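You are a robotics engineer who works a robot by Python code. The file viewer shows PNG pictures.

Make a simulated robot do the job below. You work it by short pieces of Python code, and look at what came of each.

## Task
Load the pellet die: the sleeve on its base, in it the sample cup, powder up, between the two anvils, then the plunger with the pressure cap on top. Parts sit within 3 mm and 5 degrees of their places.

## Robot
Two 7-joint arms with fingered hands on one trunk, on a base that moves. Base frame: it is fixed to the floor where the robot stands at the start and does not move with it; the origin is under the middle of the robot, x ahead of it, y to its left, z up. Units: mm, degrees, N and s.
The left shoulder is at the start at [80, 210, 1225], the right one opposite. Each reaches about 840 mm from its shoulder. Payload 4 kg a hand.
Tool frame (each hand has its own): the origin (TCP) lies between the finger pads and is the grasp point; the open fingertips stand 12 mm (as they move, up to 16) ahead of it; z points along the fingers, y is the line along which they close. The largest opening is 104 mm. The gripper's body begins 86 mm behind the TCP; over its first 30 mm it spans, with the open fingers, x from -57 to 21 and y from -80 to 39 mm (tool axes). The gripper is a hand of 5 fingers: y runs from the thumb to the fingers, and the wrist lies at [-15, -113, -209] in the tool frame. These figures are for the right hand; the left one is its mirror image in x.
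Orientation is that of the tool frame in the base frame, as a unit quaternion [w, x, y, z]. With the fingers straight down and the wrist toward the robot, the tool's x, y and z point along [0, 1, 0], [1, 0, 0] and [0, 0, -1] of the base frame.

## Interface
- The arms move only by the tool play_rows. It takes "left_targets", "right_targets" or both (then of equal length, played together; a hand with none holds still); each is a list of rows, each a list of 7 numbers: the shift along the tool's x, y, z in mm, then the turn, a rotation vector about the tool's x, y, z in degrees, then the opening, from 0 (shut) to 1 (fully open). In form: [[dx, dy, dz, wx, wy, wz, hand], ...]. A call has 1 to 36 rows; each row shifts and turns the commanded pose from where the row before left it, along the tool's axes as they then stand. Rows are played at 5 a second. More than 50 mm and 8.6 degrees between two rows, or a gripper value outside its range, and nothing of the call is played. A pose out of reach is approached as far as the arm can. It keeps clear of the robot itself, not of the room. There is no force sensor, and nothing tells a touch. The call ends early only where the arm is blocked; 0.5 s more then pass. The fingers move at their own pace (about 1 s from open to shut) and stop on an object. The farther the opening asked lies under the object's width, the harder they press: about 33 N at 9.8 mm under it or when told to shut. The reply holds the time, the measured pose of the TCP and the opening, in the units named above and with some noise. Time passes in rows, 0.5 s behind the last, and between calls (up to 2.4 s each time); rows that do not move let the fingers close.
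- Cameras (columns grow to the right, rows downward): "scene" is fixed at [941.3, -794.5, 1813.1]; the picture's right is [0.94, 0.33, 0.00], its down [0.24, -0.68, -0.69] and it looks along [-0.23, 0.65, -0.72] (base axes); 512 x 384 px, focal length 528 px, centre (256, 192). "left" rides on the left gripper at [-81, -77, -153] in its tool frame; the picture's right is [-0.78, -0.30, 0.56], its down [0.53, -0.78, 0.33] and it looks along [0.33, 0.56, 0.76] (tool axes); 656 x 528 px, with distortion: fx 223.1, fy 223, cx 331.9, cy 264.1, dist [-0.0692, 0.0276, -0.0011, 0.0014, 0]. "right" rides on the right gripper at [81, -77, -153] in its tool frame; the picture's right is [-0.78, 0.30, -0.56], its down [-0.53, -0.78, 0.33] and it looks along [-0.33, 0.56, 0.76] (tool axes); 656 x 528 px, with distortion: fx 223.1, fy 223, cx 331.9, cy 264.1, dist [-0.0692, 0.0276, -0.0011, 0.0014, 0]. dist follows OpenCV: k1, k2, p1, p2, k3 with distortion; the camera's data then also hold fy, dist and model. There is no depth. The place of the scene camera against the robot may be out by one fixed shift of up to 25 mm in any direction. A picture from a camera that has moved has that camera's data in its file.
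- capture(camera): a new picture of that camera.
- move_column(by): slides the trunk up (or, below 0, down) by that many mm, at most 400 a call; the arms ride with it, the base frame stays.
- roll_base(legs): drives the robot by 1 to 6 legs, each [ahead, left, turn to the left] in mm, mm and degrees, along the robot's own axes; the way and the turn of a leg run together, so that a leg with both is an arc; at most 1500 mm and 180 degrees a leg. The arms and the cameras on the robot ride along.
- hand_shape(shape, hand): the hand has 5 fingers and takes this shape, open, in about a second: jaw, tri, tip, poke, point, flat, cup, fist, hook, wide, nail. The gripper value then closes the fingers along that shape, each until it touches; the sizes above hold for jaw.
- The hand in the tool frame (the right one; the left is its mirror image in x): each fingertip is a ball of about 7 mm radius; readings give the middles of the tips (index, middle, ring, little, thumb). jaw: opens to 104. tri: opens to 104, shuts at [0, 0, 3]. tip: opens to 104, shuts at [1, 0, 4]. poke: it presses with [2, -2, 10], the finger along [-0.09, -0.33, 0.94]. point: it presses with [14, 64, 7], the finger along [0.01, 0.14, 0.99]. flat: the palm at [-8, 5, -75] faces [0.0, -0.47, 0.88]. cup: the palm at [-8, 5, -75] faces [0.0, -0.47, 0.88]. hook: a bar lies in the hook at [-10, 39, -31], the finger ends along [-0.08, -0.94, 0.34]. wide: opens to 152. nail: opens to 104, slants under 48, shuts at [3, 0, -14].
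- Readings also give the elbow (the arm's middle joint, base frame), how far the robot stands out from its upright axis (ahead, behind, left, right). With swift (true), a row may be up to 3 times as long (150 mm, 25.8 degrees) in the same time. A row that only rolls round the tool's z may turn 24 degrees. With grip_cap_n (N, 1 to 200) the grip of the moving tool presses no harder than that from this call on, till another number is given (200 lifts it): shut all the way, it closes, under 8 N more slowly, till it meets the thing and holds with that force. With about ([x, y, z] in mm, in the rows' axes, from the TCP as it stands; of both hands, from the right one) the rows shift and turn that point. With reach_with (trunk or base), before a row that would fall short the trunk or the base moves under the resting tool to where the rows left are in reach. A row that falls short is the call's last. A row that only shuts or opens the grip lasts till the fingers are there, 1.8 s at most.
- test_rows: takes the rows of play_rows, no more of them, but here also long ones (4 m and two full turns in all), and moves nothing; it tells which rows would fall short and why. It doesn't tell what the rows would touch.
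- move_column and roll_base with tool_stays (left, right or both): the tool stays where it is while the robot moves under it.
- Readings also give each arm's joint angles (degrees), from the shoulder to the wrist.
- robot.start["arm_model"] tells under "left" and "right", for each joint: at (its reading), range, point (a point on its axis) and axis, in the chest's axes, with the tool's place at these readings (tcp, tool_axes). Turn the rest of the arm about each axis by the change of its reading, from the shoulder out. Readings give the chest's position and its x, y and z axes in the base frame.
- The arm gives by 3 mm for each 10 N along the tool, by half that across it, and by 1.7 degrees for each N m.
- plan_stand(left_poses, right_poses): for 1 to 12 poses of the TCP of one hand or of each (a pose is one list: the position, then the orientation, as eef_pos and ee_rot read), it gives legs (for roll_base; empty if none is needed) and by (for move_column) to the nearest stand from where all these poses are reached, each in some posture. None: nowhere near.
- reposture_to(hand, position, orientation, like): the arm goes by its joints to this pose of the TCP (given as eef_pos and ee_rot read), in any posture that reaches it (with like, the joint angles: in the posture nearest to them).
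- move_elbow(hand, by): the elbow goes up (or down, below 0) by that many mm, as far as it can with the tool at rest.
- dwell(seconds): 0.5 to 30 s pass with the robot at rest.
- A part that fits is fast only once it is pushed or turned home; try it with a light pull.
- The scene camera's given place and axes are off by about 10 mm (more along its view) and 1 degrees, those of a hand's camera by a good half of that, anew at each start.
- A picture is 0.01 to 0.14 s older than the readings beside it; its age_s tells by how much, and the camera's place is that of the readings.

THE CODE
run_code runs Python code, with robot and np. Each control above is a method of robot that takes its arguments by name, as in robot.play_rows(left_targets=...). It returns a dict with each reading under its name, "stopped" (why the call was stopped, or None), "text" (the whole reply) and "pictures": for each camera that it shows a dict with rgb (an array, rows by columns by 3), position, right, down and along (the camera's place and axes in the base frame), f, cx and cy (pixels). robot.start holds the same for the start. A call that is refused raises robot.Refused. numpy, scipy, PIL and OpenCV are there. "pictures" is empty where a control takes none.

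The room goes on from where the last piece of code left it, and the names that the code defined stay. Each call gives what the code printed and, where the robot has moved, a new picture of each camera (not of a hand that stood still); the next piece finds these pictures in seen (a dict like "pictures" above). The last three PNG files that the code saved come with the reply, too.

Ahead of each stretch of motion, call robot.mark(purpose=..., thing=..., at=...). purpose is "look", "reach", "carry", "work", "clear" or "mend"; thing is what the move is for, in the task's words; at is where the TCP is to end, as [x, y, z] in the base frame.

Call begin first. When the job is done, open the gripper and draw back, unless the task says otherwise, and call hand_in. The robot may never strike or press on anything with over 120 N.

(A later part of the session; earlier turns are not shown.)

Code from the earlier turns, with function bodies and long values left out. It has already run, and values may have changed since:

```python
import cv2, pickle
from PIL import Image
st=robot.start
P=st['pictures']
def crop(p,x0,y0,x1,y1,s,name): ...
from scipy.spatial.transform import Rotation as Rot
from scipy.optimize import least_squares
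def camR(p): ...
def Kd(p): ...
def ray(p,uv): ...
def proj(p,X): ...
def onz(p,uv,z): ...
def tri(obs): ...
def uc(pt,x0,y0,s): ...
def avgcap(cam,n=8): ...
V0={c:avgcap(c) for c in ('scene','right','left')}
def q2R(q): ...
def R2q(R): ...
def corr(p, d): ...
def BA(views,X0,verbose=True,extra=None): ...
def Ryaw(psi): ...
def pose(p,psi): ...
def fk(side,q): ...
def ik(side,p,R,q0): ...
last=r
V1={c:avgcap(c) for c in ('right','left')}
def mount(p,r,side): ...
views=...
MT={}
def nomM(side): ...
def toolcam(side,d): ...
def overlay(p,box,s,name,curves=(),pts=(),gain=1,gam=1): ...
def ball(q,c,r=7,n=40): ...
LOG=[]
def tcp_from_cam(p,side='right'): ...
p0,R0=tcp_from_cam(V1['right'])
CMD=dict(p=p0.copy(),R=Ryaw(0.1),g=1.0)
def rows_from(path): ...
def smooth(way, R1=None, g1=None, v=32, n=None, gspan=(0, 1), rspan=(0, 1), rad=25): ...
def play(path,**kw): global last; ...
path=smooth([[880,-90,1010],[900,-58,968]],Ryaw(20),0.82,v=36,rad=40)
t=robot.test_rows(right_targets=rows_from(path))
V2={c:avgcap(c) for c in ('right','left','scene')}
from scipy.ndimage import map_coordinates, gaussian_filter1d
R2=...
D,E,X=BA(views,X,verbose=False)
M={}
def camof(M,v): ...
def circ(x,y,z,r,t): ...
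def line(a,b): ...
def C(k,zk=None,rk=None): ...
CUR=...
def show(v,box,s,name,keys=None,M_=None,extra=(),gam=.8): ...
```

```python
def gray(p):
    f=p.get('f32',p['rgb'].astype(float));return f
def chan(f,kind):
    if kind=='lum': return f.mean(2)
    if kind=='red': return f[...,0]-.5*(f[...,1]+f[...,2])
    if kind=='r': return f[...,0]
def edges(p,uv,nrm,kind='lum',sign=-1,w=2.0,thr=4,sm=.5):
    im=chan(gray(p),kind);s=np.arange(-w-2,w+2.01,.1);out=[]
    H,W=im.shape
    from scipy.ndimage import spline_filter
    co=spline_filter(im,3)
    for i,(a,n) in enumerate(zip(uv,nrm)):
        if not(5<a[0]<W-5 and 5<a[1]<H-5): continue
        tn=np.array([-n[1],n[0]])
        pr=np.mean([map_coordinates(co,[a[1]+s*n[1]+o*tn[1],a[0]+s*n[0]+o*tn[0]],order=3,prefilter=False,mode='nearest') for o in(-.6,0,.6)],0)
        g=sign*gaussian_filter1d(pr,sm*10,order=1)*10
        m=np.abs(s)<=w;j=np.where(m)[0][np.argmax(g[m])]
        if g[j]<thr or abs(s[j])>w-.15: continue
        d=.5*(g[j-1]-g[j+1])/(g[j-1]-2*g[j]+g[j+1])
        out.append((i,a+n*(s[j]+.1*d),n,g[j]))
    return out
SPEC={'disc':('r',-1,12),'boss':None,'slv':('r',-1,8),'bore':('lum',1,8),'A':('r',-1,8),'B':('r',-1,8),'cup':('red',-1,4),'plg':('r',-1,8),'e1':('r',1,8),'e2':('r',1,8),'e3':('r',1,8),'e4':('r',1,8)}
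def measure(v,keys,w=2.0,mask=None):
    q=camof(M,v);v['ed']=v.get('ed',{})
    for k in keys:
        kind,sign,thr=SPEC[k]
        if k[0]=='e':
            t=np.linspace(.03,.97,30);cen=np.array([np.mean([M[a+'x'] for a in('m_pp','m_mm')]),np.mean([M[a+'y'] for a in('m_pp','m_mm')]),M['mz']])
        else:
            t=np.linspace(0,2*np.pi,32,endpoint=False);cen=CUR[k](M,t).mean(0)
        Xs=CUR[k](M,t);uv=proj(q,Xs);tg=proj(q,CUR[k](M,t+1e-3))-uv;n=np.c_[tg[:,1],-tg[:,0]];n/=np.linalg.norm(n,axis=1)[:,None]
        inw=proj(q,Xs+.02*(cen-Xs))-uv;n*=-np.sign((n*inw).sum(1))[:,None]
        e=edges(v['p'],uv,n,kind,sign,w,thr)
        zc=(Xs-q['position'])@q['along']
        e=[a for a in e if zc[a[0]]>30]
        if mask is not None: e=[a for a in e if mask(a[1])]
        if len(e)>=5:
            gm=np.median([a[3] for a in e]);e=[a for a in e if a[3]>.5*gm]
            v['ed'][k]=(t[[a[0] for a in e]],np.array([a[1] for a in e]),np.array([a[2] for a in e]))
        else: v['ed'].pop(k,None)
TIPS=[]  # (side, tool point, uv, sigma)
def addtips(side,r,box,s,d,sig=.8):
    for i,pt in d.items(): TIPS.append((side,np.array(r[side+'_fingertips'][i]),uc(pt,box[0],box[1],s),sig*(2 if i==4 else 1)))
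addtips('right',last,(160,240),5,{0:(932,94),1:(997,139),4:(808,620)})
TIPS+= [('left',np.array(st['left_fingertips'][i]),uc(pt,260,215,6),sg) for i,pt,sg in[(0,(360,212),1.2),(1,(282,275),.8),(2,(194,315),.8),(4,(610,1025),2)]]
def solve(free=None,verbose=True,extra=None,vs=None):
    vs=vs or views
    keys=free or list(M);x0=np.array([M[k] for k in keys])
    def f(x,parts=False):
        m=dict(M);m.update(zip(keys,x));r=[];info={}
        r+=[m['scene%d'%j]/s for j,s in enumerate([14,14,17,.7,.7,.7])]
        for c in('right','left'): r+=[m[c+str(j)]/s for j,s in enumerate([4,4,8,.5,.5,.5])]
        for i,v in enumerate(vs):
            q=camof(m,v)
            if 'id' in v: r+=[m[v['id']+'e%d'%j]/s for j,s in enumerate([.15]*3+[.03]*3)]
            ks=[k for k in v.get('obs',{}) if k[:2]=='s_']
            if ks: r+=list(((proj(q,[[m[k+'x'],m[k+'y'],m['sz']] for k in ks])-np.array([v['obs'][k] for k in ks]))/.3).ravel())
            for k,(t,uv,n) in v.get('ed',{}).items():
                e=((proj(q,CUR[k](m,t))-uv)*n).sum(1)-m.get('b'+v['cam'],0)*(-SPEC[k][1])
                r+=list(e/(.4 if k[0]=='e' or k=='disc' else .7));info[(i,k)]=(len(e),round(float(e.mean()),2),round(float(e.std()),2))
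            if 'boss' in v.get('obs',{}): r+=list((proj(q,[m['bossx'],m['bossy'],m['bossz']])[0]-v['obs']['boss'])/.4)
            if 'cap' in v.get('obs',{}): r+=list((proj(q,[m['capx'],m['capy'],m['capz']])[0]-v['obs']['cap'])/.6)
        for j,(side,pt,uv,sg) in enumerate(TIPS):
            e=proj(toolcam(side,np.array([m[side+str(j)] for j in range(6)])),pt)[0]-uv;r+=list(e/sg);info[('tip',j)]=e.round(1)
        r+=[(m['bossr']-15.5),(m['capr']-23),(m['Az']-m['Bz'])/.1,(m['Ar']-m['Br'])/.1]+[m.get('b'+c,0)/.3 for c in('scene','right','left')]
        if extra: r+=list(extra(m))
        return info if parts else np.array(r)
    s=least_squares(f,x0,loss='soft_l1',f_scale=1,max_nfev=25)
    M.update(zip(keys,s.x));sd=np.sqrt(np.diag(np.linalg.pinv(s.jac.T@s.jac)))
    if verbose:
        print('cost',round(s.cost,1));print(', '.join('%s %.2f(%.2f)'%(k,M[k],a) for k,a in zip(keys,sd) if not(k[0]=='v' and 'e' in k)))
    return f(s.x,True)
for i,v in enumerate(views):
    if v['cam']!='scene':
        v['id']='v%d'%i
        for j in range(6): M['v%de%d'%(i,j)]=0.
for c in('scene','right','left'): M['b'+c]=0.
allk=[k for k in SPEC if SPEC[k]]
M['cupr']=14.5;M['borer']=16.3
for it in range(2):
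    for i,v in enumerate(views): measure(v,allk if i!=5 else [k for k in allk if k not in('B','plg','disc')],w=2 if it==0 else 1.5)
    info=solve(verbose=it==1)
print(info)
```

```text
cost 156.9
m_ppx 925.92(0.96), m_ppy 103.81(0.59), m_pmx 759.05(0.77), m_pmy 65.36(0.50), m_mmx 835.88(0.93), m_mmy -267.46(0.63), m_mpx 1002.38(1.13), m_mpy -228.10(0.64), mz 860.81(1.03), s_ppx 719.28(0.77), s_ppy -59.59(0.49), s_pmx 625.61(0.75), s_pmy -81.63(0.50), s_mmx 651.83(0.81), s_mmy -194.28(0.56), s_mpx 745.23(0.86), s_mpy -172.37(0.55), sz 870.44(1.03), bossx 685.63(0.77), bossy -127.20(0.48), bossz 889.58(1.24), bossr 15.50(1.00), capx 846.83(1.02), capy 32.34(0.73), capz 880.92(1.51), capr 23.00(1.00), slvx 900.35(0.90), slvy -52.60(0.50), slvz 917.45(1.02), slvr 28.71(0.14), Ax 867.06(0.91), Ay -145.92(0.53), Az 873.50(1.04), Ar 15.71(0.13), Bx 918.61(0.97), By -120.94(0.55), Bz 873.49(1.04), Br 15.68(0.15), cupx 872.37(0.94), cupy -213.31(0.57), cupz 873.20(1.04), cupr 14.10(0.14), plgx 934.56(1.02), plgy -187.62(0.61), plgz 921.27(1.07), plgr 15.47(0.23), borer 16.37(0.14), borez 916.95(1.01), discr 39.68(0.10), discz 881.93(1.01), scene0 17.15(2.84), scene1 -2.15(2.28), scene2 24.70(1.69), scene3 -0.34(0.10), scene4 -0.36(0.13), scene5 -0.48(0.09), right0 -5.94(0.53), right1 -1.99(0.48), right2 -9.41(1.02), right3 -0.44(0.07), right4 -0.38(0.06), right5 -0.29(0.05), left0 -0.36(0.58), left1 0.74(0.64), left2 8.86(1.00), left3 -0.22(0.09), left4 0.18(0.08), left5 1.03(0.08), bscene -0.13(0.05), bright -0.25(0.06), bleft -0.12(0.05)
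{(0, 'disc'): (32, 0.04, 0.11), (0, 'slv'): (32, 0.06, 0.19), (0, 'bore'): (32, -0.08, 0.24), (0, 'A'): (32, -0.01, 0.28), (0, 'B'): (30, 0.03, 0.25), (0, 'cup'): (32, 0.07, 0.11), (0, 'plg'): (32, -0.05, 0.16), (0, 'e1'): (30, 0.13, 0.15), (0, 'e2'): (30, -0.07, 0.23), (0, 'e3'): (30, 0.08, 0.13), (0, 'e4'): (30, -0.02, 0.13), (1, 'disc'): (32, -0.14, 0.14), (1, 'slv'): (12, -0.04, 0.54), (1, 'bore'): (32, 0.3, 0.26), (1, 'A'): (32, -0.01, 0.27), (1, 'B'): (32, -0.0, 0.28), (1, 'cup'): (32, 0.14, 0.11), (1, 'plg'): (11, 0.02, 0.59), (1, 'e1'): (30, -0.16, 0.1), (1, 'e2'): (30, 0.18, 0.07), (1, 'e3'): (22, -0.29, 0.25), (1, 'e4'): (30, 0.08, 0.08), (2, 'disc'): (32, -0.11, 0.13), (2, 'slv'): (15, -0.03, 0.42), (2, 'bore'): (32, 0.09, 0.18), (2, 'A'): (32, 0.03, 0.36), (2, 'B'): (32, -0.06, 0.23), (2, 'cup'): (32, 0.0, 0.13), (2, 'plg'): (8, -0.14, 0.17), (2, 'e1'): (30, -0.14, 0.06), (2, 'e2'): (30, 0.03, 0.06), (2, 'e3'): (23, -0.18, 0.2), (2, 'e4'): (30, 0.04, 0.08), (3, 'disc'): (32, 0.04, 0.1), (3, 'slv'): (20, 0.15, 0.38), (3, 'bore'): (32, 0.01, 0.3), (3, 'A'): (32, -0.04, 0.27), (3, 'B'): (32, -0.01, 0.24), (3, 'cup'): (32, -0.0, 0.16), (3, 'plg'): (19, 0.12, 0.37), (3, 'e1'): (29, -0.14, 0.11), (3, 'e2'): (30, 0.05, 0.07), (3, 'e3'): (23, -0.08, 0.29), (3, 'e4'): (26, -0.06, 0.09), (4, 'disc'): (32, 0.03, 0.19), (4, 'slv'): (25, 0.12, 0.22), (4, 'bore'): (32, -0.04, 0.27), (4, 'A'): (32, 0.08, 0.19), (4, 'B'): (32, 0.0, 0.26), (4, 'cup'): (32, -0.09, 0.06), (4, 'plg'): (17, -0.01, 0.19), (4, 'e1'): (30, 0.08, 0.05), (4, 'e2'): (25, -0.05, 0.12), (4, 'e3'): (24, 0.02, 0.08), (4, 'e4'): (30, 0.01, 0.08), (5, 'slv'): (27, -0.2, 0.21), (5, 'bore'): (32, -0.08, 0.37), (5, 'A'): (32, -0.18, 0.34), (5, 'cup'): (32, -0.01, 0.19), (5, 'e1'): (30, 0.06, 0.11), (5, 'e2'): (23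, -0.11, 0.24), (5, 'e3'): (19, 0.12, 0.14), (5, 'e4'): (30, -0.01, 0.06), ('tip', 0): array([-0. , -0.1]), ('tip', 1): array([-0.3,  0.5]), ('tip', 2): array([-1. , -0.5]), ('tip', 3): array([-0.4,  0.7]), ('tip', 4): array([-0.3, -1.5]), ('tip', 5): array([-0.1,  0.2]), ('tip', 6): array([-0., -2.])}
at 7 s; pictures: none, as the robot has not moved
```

```python
MS=[]
def addmount(p,r,side):
    t,A=mount(p,r,side)
    if side=='left': t=t*[-1,1,1];A=A*np.array([[1,-1,-1],[-1,1,1],[-1,1,1]])
    MS.append((t,A))
def updmount():
    t=np.mean([a for a,b in MS],0);A=np.mean([b for a,b in MS],0);U,_,V=np.linalg.svd(A);A=U@V
    MT['right']=(t,A);MT['left']=(t*[-1,1,1],A*np.array([[1,-1,-1],[-1,1,1],[-1,1,1]]))
    return t.round(2),(np.std([a for a,b in MS],0)/np.sqrt(len(MS))).round(2),Rot.from_matrix(A.T@nomM('right')[1]).as_rotvec(degrees=True).round(2)
for c in('right','left'):
    addmount(P[c],st,c);addmount(V2[c],last,c)
r1={'right_eef_pos':[746.4,-304.2,1095.0],'right_ee_rot':[-0.002,0.707,0.707,0.001],'left_eef_pos':[712.1,93.7,1161.2],'left_ee_rot':[-0.001,0.708,0.707,0.0]}
for c in('right','left'): addmount(V1[c],r1,c)
print(updmount())
_nom0={s:nomM(s) for s in('right','left')}
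def toolcam(side,d):
    p,A=MT[side];q=dict(V0[side]);q['position']=p;q['right'],q['down'],q['along']=A
    return corr(q,d)
_play=play
def play(path,**kw):
    r=_play(path,**kw);addmount(LOG[-1][0],r,'right');addmount(robot.capture(camera='left')['pictures']['left'],r,'left');return r
def rebase(p=None):
    p=p or robot.capture(camera='right')['pictures']['right']
    CMD['p'],CMD['R']=tcp_from_cam(p);return CMD['p'].round(2)
info=solve(verbose=False);print({k:round(M[k],2) for k in('slvx','slvy','slvz','mz','bossx','bossy','discz')},rebase())
tgt=np.array([M['slvx'],M['slvy'],M['slvz']-13])
robot.mark(purpose='reach',thing='sleeve',at=tgt.tolist())
path=smooth([[tgt[0],tgt[1],940],tgt],Ryaw(20),0.74,n=6,rad=15)
path+=[(tgt,Ryaw(20),0.0)]
r=play(path)
V3={c:avgcap(c) for c in ('right','left','scene')}
crop(V3['right'],240,220,420,400,6,'a.png');crop(V3['scene'],300,190,410,300,8,'b.png')
```

```text
(array([  81.56,  -76.25, -153.38]), array([0.17, 0.29, 0.54]), array([0.01, 0.  , 0.02]))
{'slvx': np.float64(900.31), 'slvy': np.float64(-52.6), 'slvz': np.float64(917.12), 'mz': np.float64(860.49), 'bossx': np.float64(685.6), 'bossy': np.float64(-127.2), 'discz': np.float64(881.6)} [898.81 -56.37 967.77]
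t 12.1 stopped None cmd [900.3 -52.6 904.1] cam-tcp [902.05 -52.64 905.8 ] read [902.0, -52.6, 905.4] rot err [-0.02 -0.1   0.39]
 open 0.0 [[9.6, 4.0, 4.3], [-8.6, 4.0, 4.5], [-25.9, -7.1, -55.1], [-36.9, -7.6, -61.8], [-0.2, -7.3, 3.4]] q [9.7, 50.0, -38.5, 64.8, 25.9, -68.5, 5.8] elbow [545.6, -238.2, 1021.5]
at 12 s; pictures: scene, right, a.png, b.png
```

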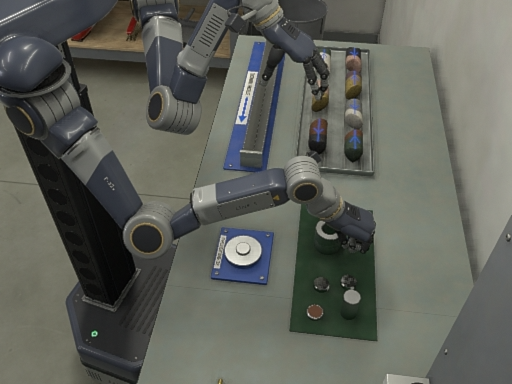

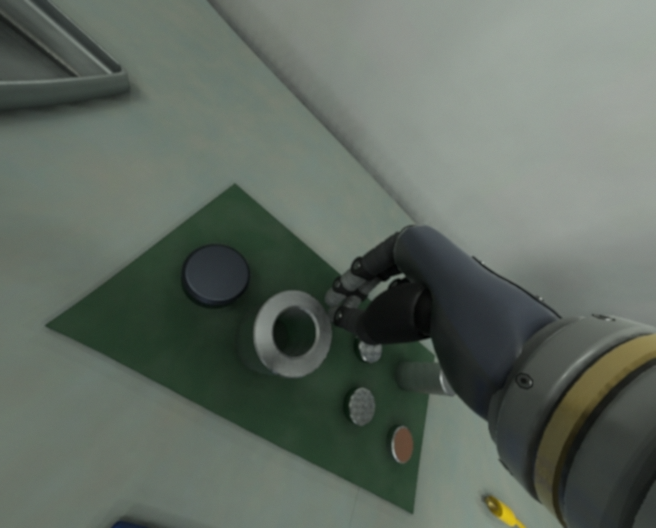

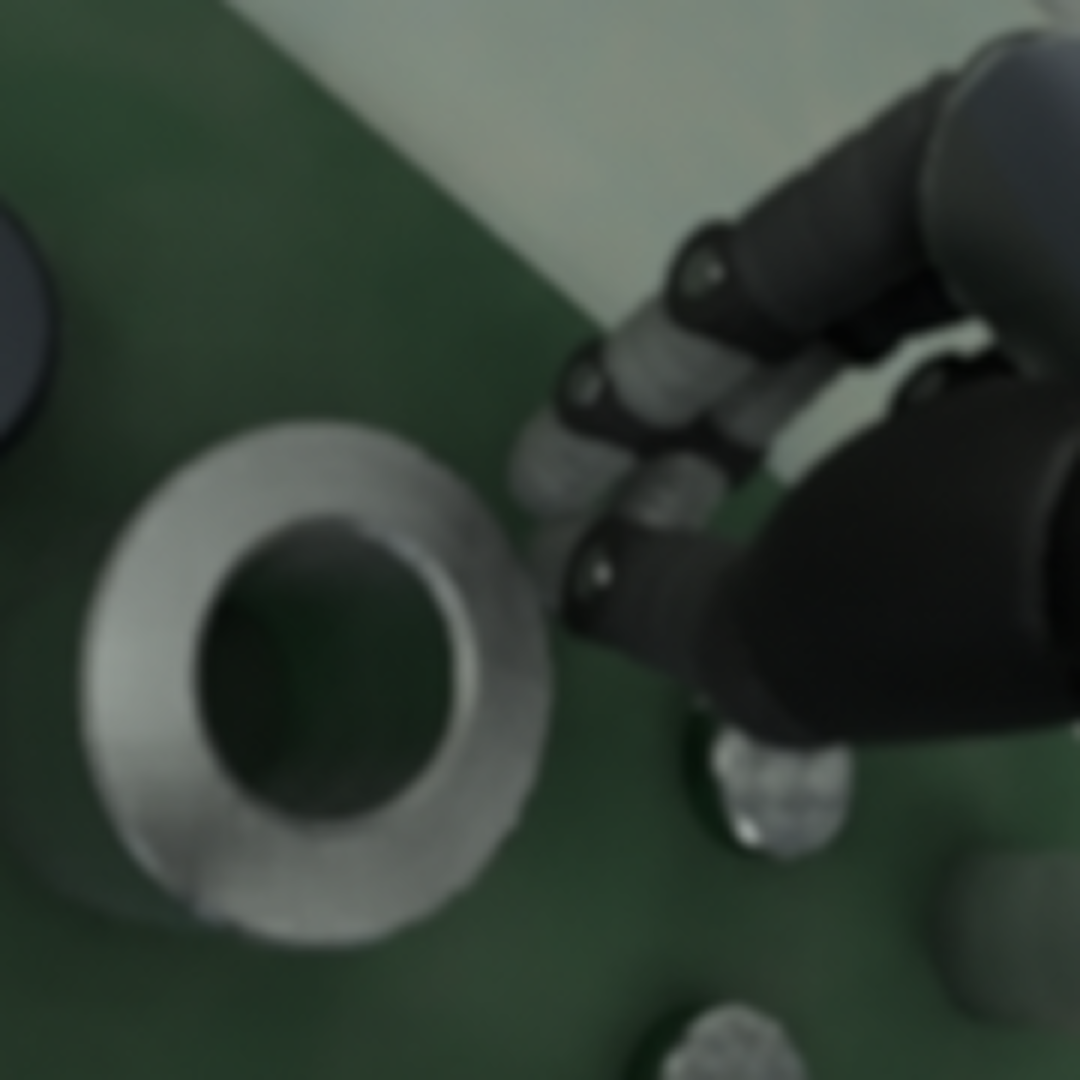

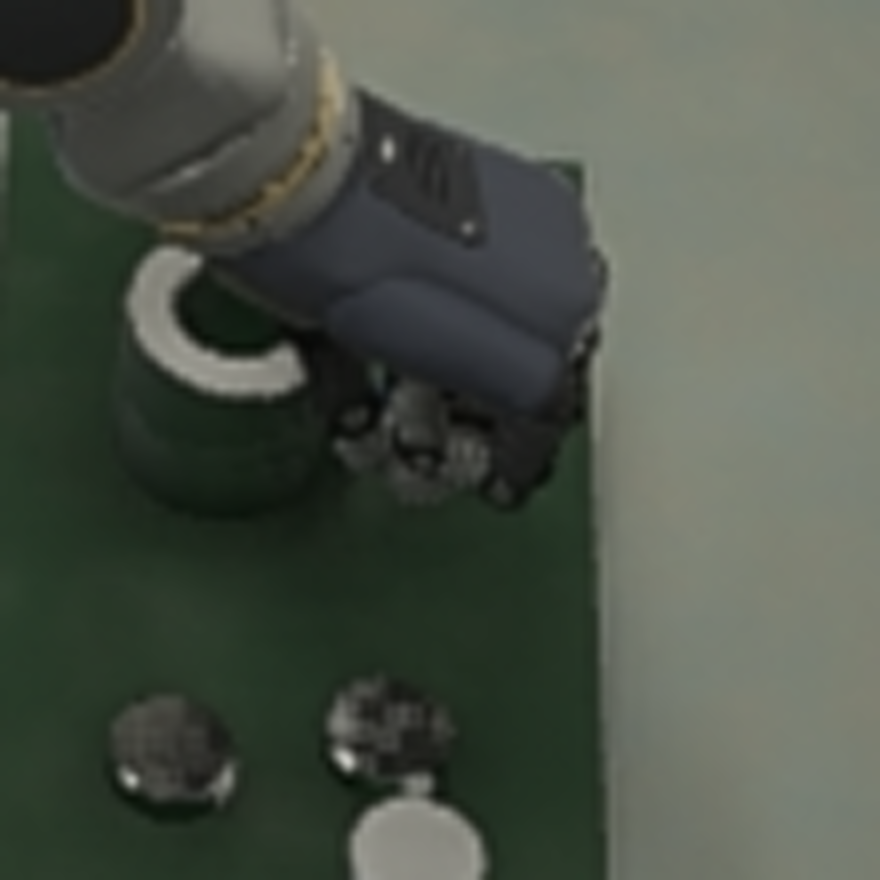

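```python
def newview(p,cam,keys,w=2,mask=None):
    v=dict(cam=cam,p=p,obs={});i=len(views)
    if cam!='scene':
        v['id']='v%d'%i
        for j in range(6): M['v%de%d'%(i,j)]=0.
    measure(v,keys,w,mask);views.append(v);return v
v=newview(V3['right'],'right',['e1','e2','e3','e4','A','cup'])
info=solve(verbose=False);print({k:a for k,a in info.items() if k[0] in(6,'tip')})
print({k:round(float(M[k]),2) for k in M if k[:5] in('right','mz') or k[:3]=='slv'})
q=camof(M,v)
def fitcirc(ps,c0,r,kind='r',sign=-1,thr=5,free=(0,1),w=3,mask=None,R=None,n=48,its=3,quiet=False,bias=0):
    # ps: list of corrected cameras (with images); circle (x,y,z,r), horizontal or with normal tilt R
    x=np.r_[c0,r].astype(float);free=list(free);t=np.linspace(0,2*np.pi,n,endpoint=False)
    Rm=np.eye(3) if R is None else R
    cf=lambda x,t:x[:3]+x[3]*np.c_[np.cos(t),np.sin(t),0*t]@Rm.T
    for it in range(its):
        ob=[]
        for q in ps:
            uv=proj(q,cf(x,t));tg=proj(q,cf(x,t+1e-3))-uv;nn=np.c_[tg[:,1],-tg[:,0]];nn/=np.linalg.norm(nn,axis=1)[:,None]
            nn*=np.sign((nn*(uv-proj(q,x[:3]))).sum(1))[:,None]
            e=edges(q,uv,nn,kind,sign,w if it==0 else min(w,1.8),thr)
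            if mask is not None: e=[a for a in e if mask(a[1],t[a[0]])]
            ob.append((q,t[[a[0] for a in e]],np.array([a[1] for a in e]),np.array([a[2] for a in e])))
        def f(y):
            z=x.copy();z[free]=y
            return np.concatenate([((proj(q,cf(z,tt))-uv)*nn).sum(1)-bias for q,tt,uv,nn in ob if len(tt)])
        s=least_squares(f,x[free],loss='soft_l1',f_scale=.3);x[free]=s.x
    if not quiet: print('circle',x.round(2),'n',len(s.fun),'rms',s.fun.std().round(2))
    return x,ob
c0=onz(q,uc((316,682),240,220,6),M['slvz']);print(c0)
xs,ob=fitcirc([q],c0,28.9,free=(0,1,3));xs2,_=fitcirc([q],c0,28.9,free=(0,1,2));xb,ob2=fitcirc([q],c0,16.3,'lum',1,free=(0,1,3))
pt,Rt=tcp_from_cam(V3['right']);print('tool',Rt.T@(xs[:3]-pt))
t=np.linspace(0,2*np.pi,48,endpoint=False)
cv=[(proj(q,circ(*xs,t)),(255,0,0)),(proj(q,circ(xs[0],xs[1],M['mz'],xs[3],t)),(255,0,0)),(proj(q,circ(M['slvx'],M['slvy'],M['slvz'],28.7,t)),(255,255,0))]
tc=toolcam('right',np.array([M['right%d'%j] for j in range(6)]))
for i in(0,1,4): cv.append((ball(tc,last['right_fingertips'][i],6.3),(0,255,255)))
overlay(V3['right'],(220,220,420,400),6,'a.png',cv,gam=.6)
crop(V3['left'],365,105,540,290,6,'b.png')
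```

```text
{(6, 'e1'): (30, 0.04, 0.14), (6, 'e2'): (22, -0.14, 0.1), (6, 'e3'): (18, 0.05, 0.16), (6, 'e4'): (30, -0.03, 0.04), (6, 'A'): (32, -0.14, 0.29), (6, 'cup'): (32, -0.02, 0.17), ('tip', 0): array([ 0.1, -0.2]), ('tip', 1): array([-0.2,  0.4]), ('tip', 2): array([-0.7, -0.7]), ('tip', 3): array([-0.3,  0.7]), ('tip', 4): array([-0.1, -1.5]), ('tip', 5): array([0.1, 0.2]), ('tip', 6): array([ 0.1, -2.1])}
{'mz': 861.09, 'slvx': 900.25, 'slvy': -52.51, 'slvz': 917.66, 'slvr': 28.77, 'right0': -6.3, 'right1': -1.52, 'right2': -9.24, 'right3': -0.38, 'right4': -0.37, 'right5': -0.22}
[847.20342672 -34.47974281 917.65794089]
circle [850.06 -35.29 917.66  28.97] n 47 rms 0.33
circle [849.93 -35.2  917.99  28.9 ] n 47 rms 0.33
circle [849.48 -34.78 917.66  16.3 ] n 45 rms 0.37
tool [ 34.35950647 -42.66834655 -11.94815624]
at 12 s; pictures: a.png, b.png
```

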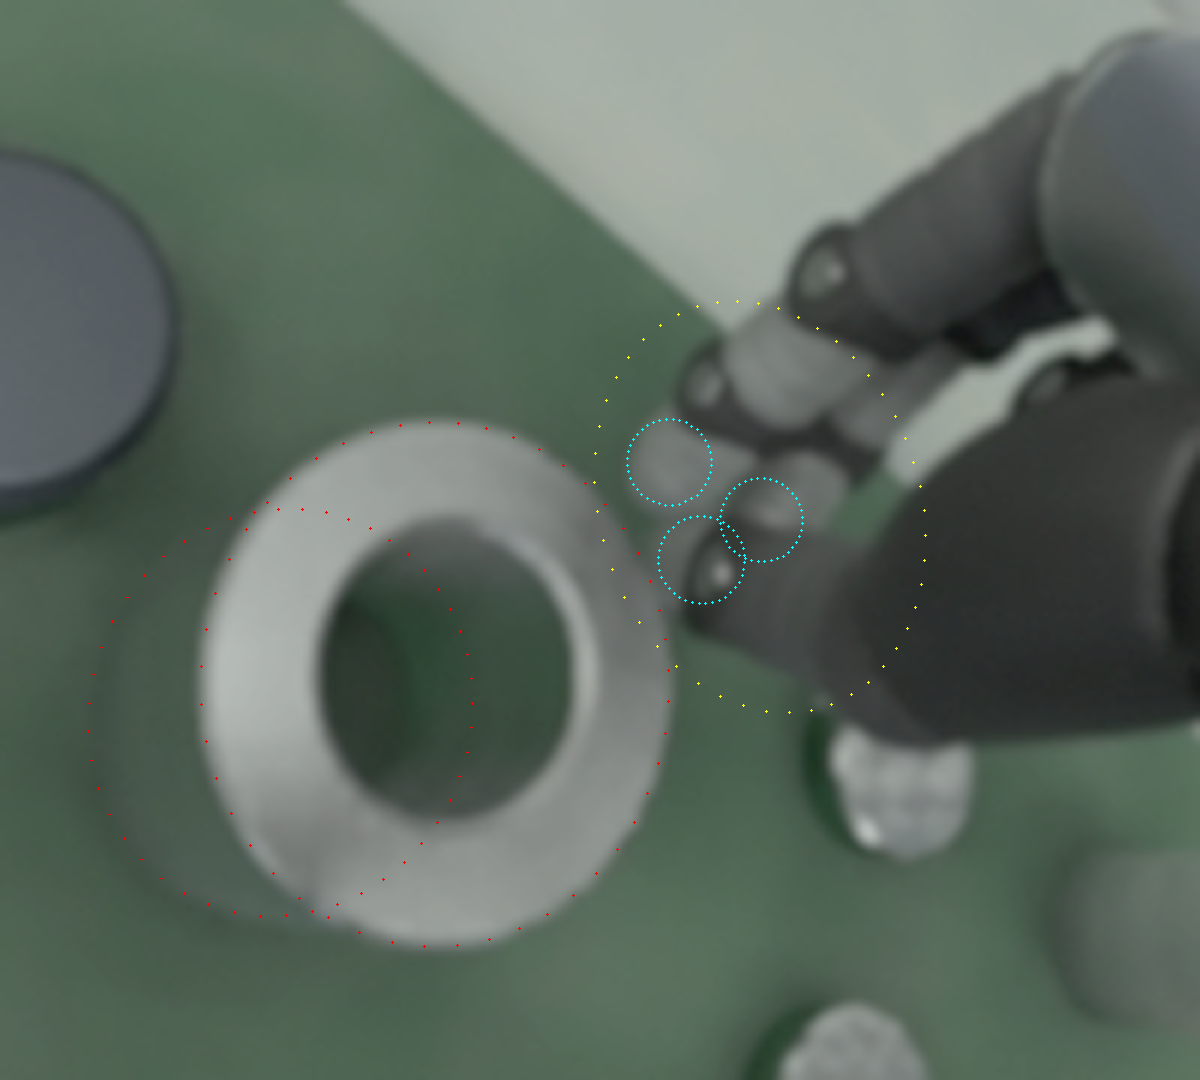

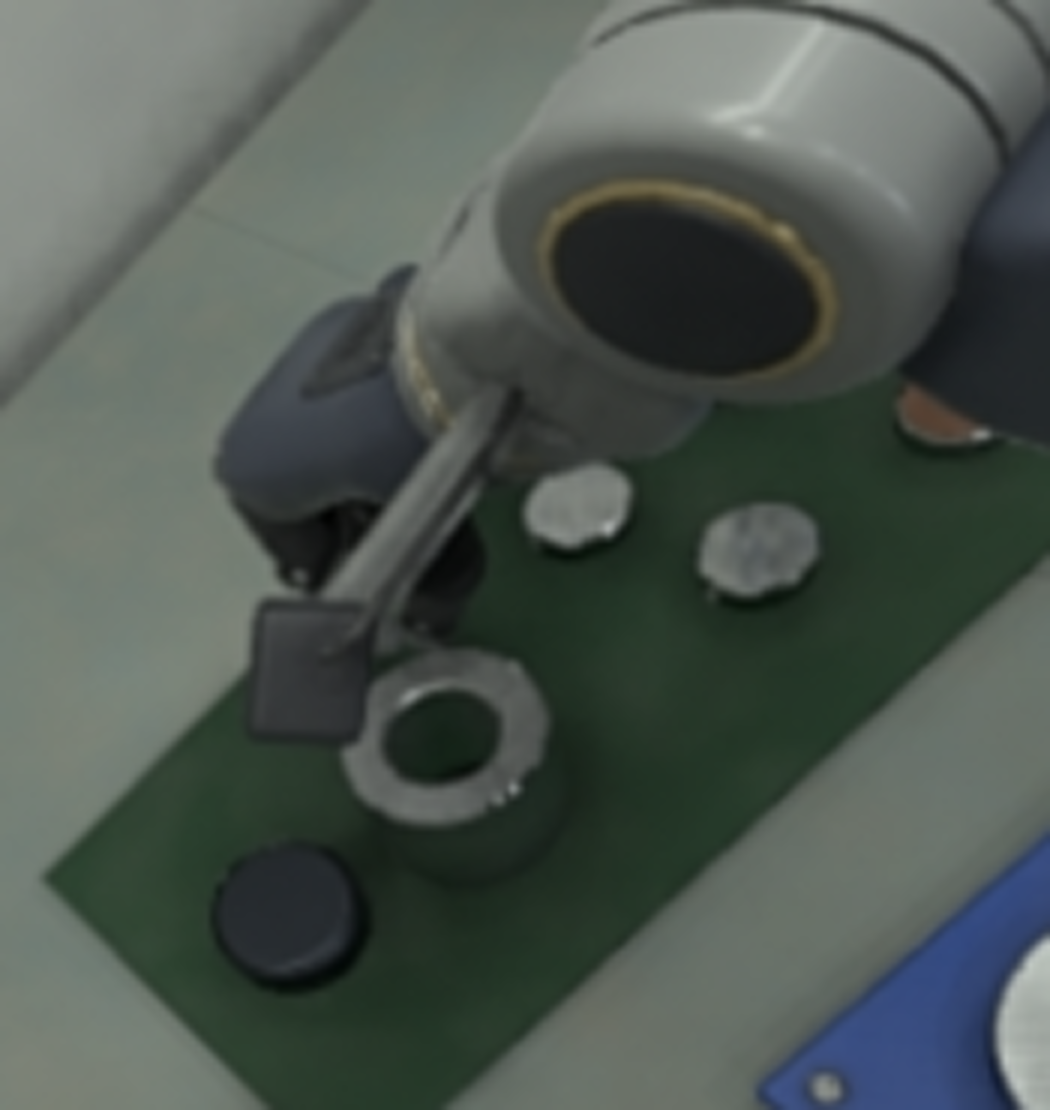

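```python
def onx(q,uv,x):
    r=ray(q,uv);return (q['position']+r*(x-q['position'][0])/r[0]).round(1)
for nm,uv in dict(th_open=uc((215,895),290,215,6),th_86=uc((837,607),160,240,5),th_shut=uc((722,572),220,220,6),nail_a=uc((115,1022),290,215,6),nail_b=uc((183,1037),290,215,6)).items():
    print(nm,[onx(tc,uv,x) for x in(12,8,4,0,-4)])
for nm,uv in dict(ix_dip_shut=uc((703,385),220,220,6),ix_pip_shut=uc((823,272),220,220,6),ix_dip_86=uc((957,42),160,240,5)).items():
    print(nm,[onx(tc,uv,x) for x in(18,15,12)])
crop(V2['scene'],310,170,400,245,11,'a.png')
im=np.clip(255*(V2['scene']['rgb'][10:110,245:345]/255.)**.6,0,255).astype(np.uint8);Image.fromarray(cv2.resize(im,None,fx=10,fy=10,interpolation=cv2.INTER_CUBIC)).save('b.png')
overlay(V2['left'],(330,330,400,410),12,'c.png',gam=.7);
```

```text
th_open [array([ 12. , -55.6, -25.4]), array([  8. , -54.2, -18.6]), array([  4. , -52.9, -11.9]), array([  0. , -51.5,  -5.1]), array([ -4. , -50.2,   1.6])]
th_86 [array([ 12. , -53.8, -26.2]), array([  8. , -52.3, -19.5]), array([  4. , -50.9, -12.8]), array([  0. , -49.4,  -6.1]), array([ -4. , -48. ,   0.6])]
th_shut [array([ 12. , -20.1, -24.1]), array([  8. , -17. , -17.3]), array([  4. , -13.8, -10.5]), array([  0. , -10.6,  -3.7]), array([-4. , -7.5,  3.1])]
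nail_a [array([ 12. , -69.8, -13.2]), array([  8. , -69.2,  -5.9]), array([  4. , -68.5,   1.5]), array([  0. , -67.9,   8.9]), array([ -4. , -67.3,  16.2])]
nail_b [array([ 12. , -69.9, -27.8]), array([  8. , -69.2, -21.2]), array([  4. , -68.6, -14.6]), array([  0., -68.,  -8.]), array([ -4. , -67.4,  -1.3])]
ix_dip_shut [array([ 18. ,   6.8, -14.4]), array([15. , 10.5, -8.5]), array([12. , 14.2, -2.6])]
ix_pip_shut [array([ 18. ,  17.7, -35.9]), array([ 15. ,  21.8, -30.9]), array([ 12. ,  25.9, -25.9])]
ix_dip_86 [array([ 18. ,  44.8, -17.5]), array([ 15. ,  50.1, -11.7]), array([12. , 55.3, -5.9])]
at 12 s; pictures: a.png, b.png, c.png
```

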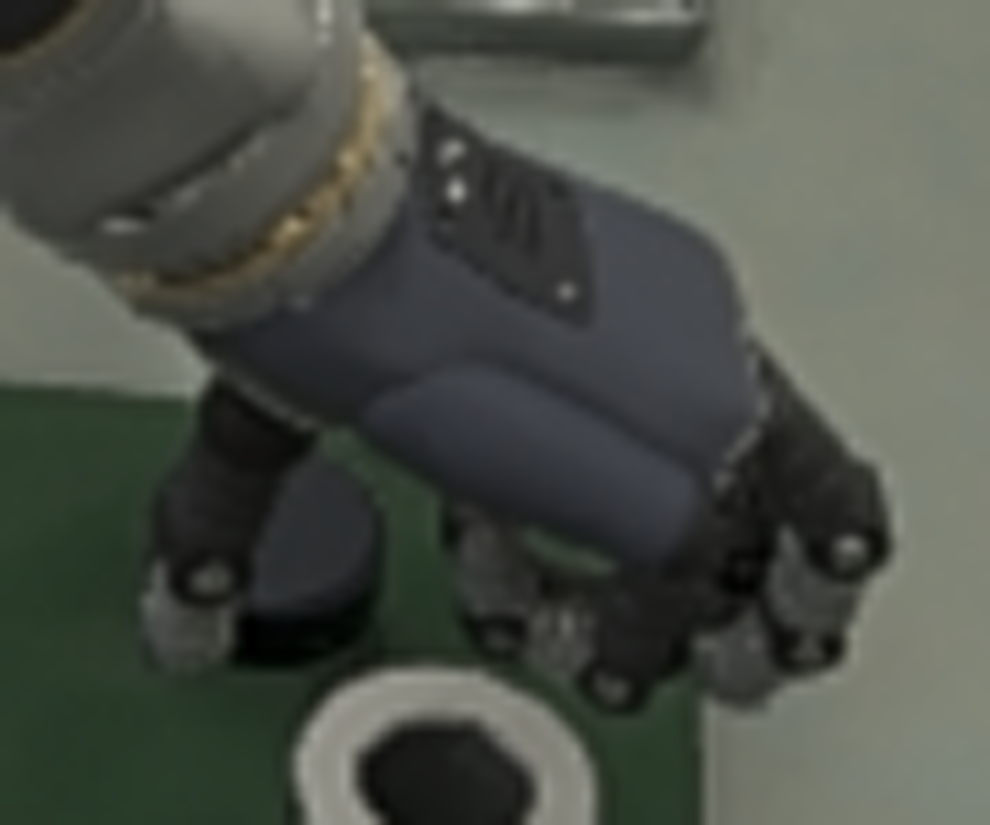

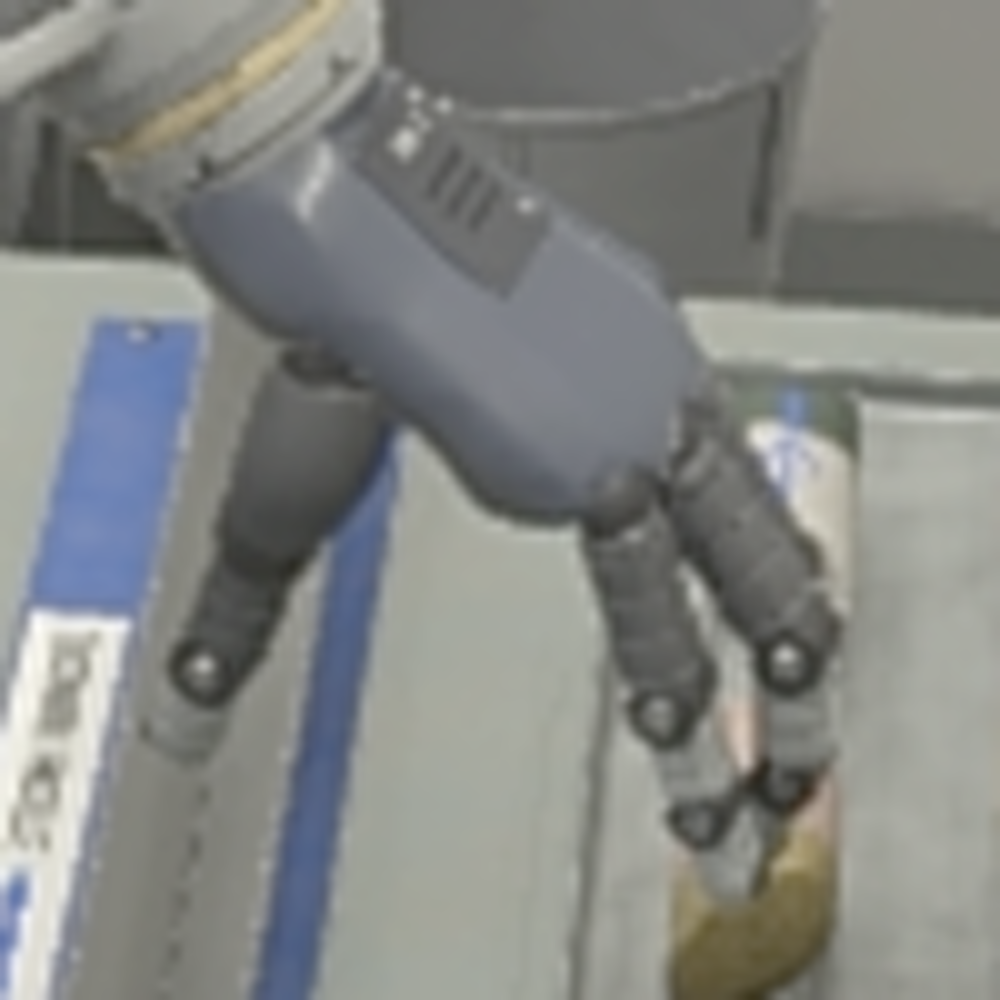

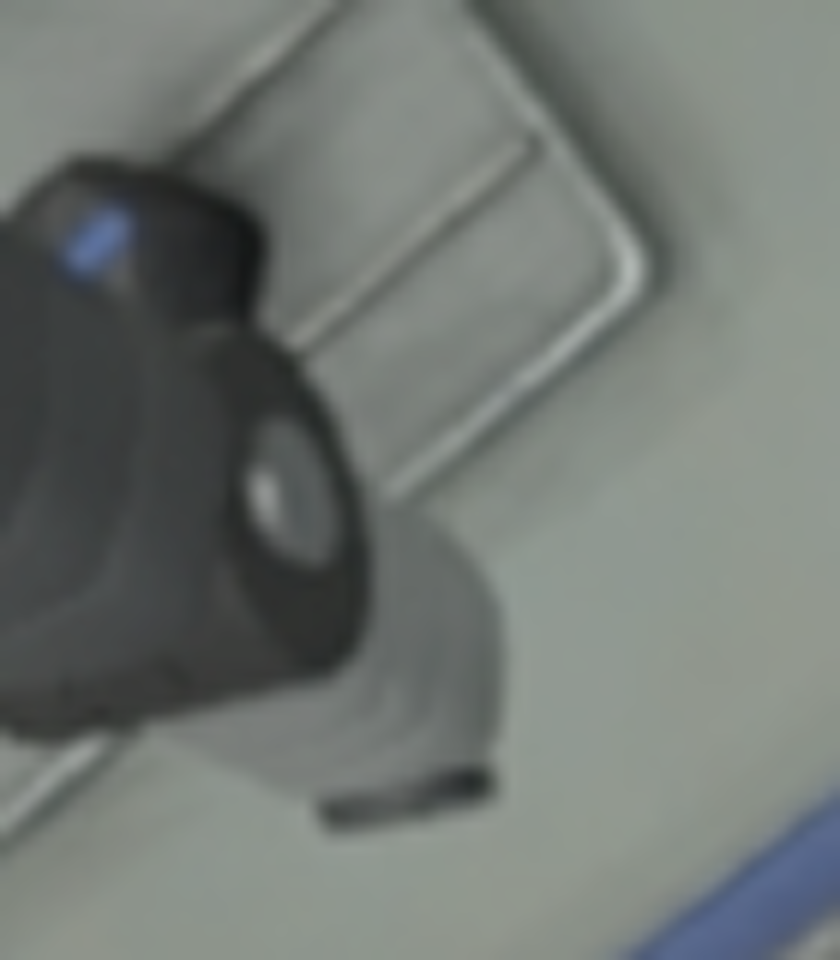

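```python
SL=np.array([849.95,-35.2,917.7])
print(rebase())
Rg=Ryaw(20)
tgt=SL-[0,0,14]+Rg@[0.8,0.3,0]
robot.mark(purpose='mend',thing='sleeve',at=tgt.tolist())
p0=CMD['p'].copy()
path=smooth([[p0[0]+2,p0[1]-1,948],[tgt[0],tgt[1],950],tgt],Rg,0.76,n=13,rad=18,gspan=(.27,.58))
print([(a.round().tolist(),round(float(g),2)) for a,_,g in path])
r=play(path)
v=newview(avgcap('right',4),'right',['e1','e2','e3','e4'])
q=camof(M,v)
xs,ob=fitcirc([q],SL,28.9,free=(0,1))
pt,Rt=tcp_from_cam(v['p']);print('tool',Rt.T@(xs[:3]-pt))
tc=toolcam('right',np.array([M['right%d'%j] for j in range(6)]))
cv=[(proj(q,circ(*xs,t)),(255,0,0))]+[(ball(tc,last['right_fingertips'][i],6.3),(0,255,255)) for i in(0,1,4)]
overlay(v['p'],(260,220,420,400),6,'a.png',cv,gam=.6);
```

```text
[902.05 -52.64 905.8 ]
[([902.0, -53.0, 908.0], 0.0), ([902.0, -53.0, 914.0], 0.0), ([903.0, -53.0, 924.0], 0.0), ([903.0, -53.0, 936.0], 0.09), ([896.0, -51.0, 946.0], 0.28), ([882.0, -46.0, 949.0], 0.47), ([868.0, -41.0, 949.0], 0.66), ([855.0, -36.0, 946.0], 0.76), ([850.0, -34.0, 934.0], 0.76), ([850.0, -34.0, 922.0], 0.76), ([850.0, -34.0, 912.0], 0.76), ([850.0, -34.0, 906.0], 0.76), ([850.0, -34.0, 904.0], 0.76)]
t 15.1 stopped None cmd [850.  -34.3 903.7] cam-tcp [850.4  -33.81 900.98] read [849.7, -34.3, 902.0] rot err [ 0.11 -0.08 -0.08]
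 open 79.9 [[9.4, 47.3, 3.9], [-8.6, 46.1, 4.0], [-24.7, -6.7, -55.4], [-36.9, -7.6, -61.8], [-0.4, -47.9, 2.9]] q [11.5, 42.4, -41.4, 78.0, 20.7, -73.5, 11.9] elbow [514.5, -238.7, 993.0]
circle [850.53 -34.53 917.7   28.9 ] n 34 rms 0.28
tool [ -0.70148888  -0.08586236 -16.73628913]
at 15 s; pictures: scene, right, a.png
```

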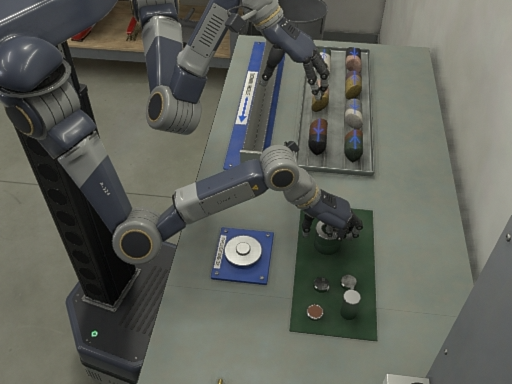

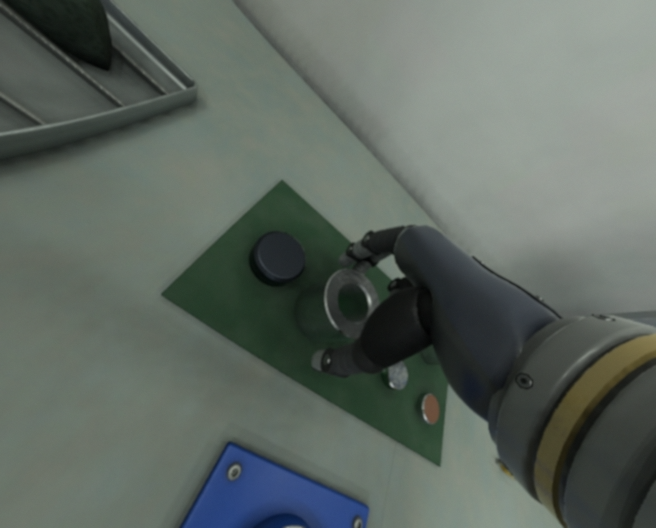

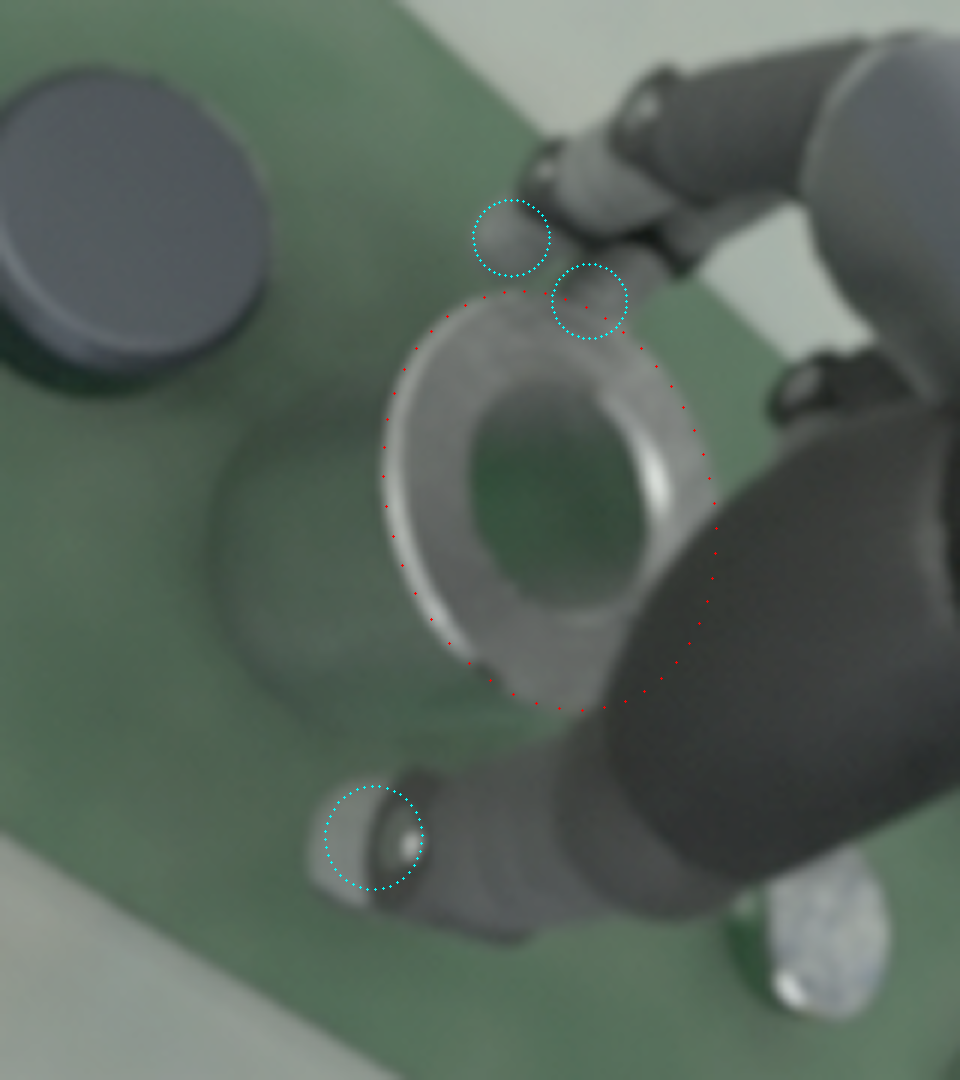

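```python
r=play([(CMD['p'],CMD['R'],0.62),(CMD['p'],CMD['R'],0.50)],grip_cap_n=10)
def look(c0,r0,box=(260,220,420,400),name='a.png',n=4,**kw):
    global q,pt,Rt,pic
    pic=avgcap('right',n);q=camof(M,dict(cam='right',p=pic));pt,Rt=tcp_from_cam(pic)
    xs,ob=fitcirc([q],c0,r0,**kw);print('tool',(Rt.T@(xs[:3]-pt)).round(2))
    tc=toolcam('right',np.array([M['right%d'%j] for j in range(6)]))
    t=np.linspace(0,2*np.pi,48,endpoint=False)
    cv=[(proj(q,circ(*xs,t)),(255,0,0))]+[(ball(tc,last['right_fingertips'][i],6.3),(0,255,255)) for i in(0,1,4)]
    overlay(pic,box,6,name,cv,gam=.6);return xs
xs=look(xs[:3],28.9)
```

```text
t 17.0 stopped None cmd [850.  -34.3 903.7] cam-tcp [849.89 -33.7  901.06] read [849.2, -34.1, 902.1] rot err [ 0.1  -0.07 -0.06]
 open 51.5 [[8.2, 33.1, 3.9], [-9.5, 34.4, 4.3], [-25.0, -7.3, -60.4], [-35.7, -7.9, -65.9], [1.0, -32.2, 2.3]] q [11.5, 42.4, -41.4, 78.2, 20.6, -73.6, 11.9] elbow [514.5, -238.7, 993.0]
circle [851.05 -34.3  917.7   28.9 ] n 33 rms 0.58
tool [ -0.94   0.92 -16.64]
at 17 s; pictures: scene, right, a.png
```

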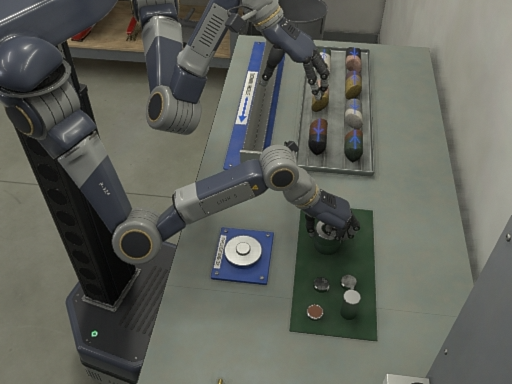

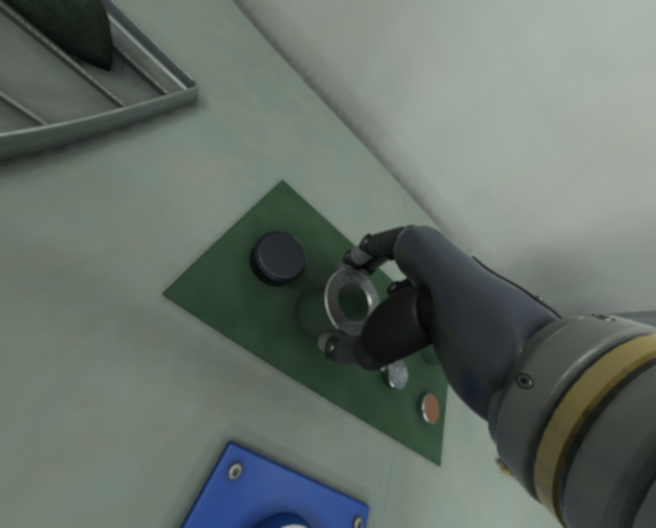

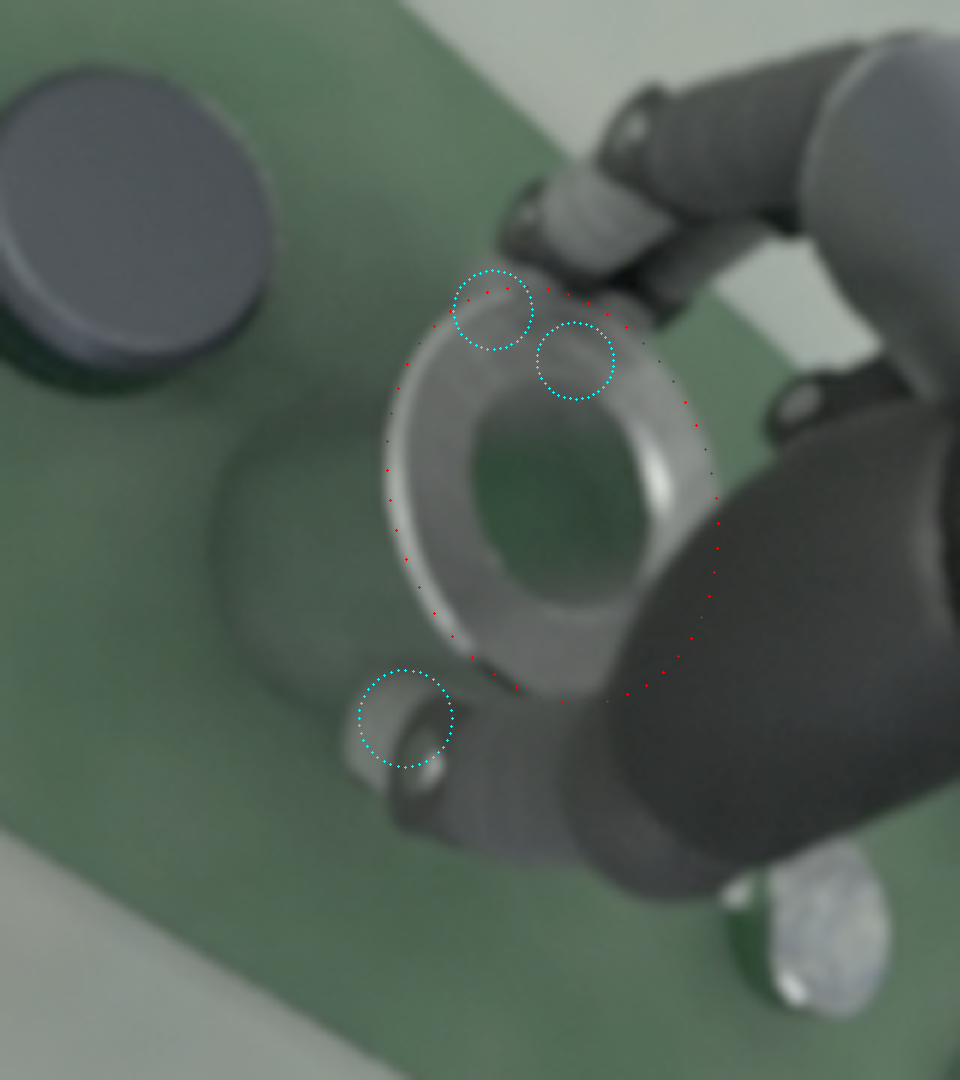

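```python
p0=CMD['p'].copy()
robot.mark(purpose='carry',thing='sleeve',at=[685.6,-127.2,922])
r=play([(p0,CMD['R'],0.44),(p0+[0,0,3],CMD['R'],0.44),(p0+[0,0,10],CMD['R'],0.44),(p0+[0,0,17],CMD['R'],0.44)],grip_cap_n=12)
pt,Rt=tcp_from_cam(r['pictures']['right'])
xs=look(pt+Rt@[-.9,.9,-16.7],28.9,free=(0,1,2))
crop(avgcap('scene',4),300,190,410,300,8,'b.png')
```

```text
t 18.3 stopped None cmd [850.  -34.3 920.7] cam-tcp [849.74 -35.62 920.  ] read [849.1, -35.1, 920.0] rot err [ 0.02 -0.06 -0.07]
 open 49.8 [[9.6, 33.4, 3.7], [-9.5, 34.4, 4.3], [-25.7, -4.7, -64.4], [-37.0, -6.5, -70.8], [0.3, -31.6, 3.8]] q [11.3, 44.0, -40.7, 79.8, 21.3, -76.6, 12.3] elbow [522.2, -242.7, 998.9]
Traceback (most recent call last):
  File "code20", line 5, in <module>
    pt,Rt=tcp_from_cam(r['pictures']['right'])
                       ~~~~~~~~~~~~~^^^^^^^^^
KeyError: 'right'
at 18 s; pictures: scene, right
```

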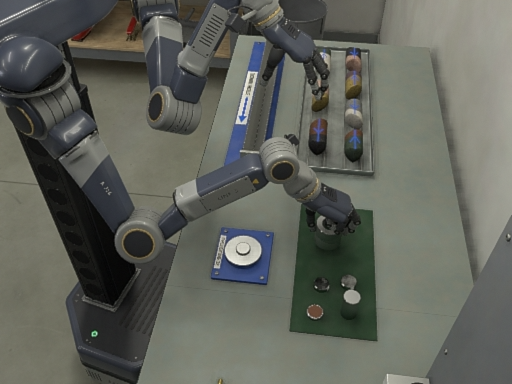

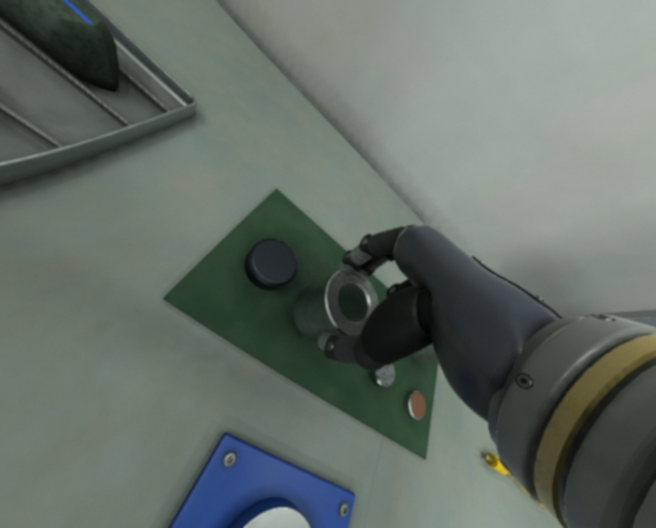

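```python
prevpic=pic
pt,Rt=tcp_from_cam(seen['right'])
xs=look(pt+Rt@[-.9,.9,-16.7],28.9,free=(0,1,2))
ims=[overlay(a,(280,245,400,365),5,None,gam=.6) for a in(prevpic,pic)]
Image.fromarray(np.hstack(ims)).save('c.png')
crop(avgcap('scene',4),300,190,410,300,8,'b.png')
```

```text
circle [853.5  -37.23 932.82  28.9 ] n 33 rms 0.52
tool [ -2.79   2.99 -12.82]
at 18 s; pictures: a.png, c.png, b.png
```

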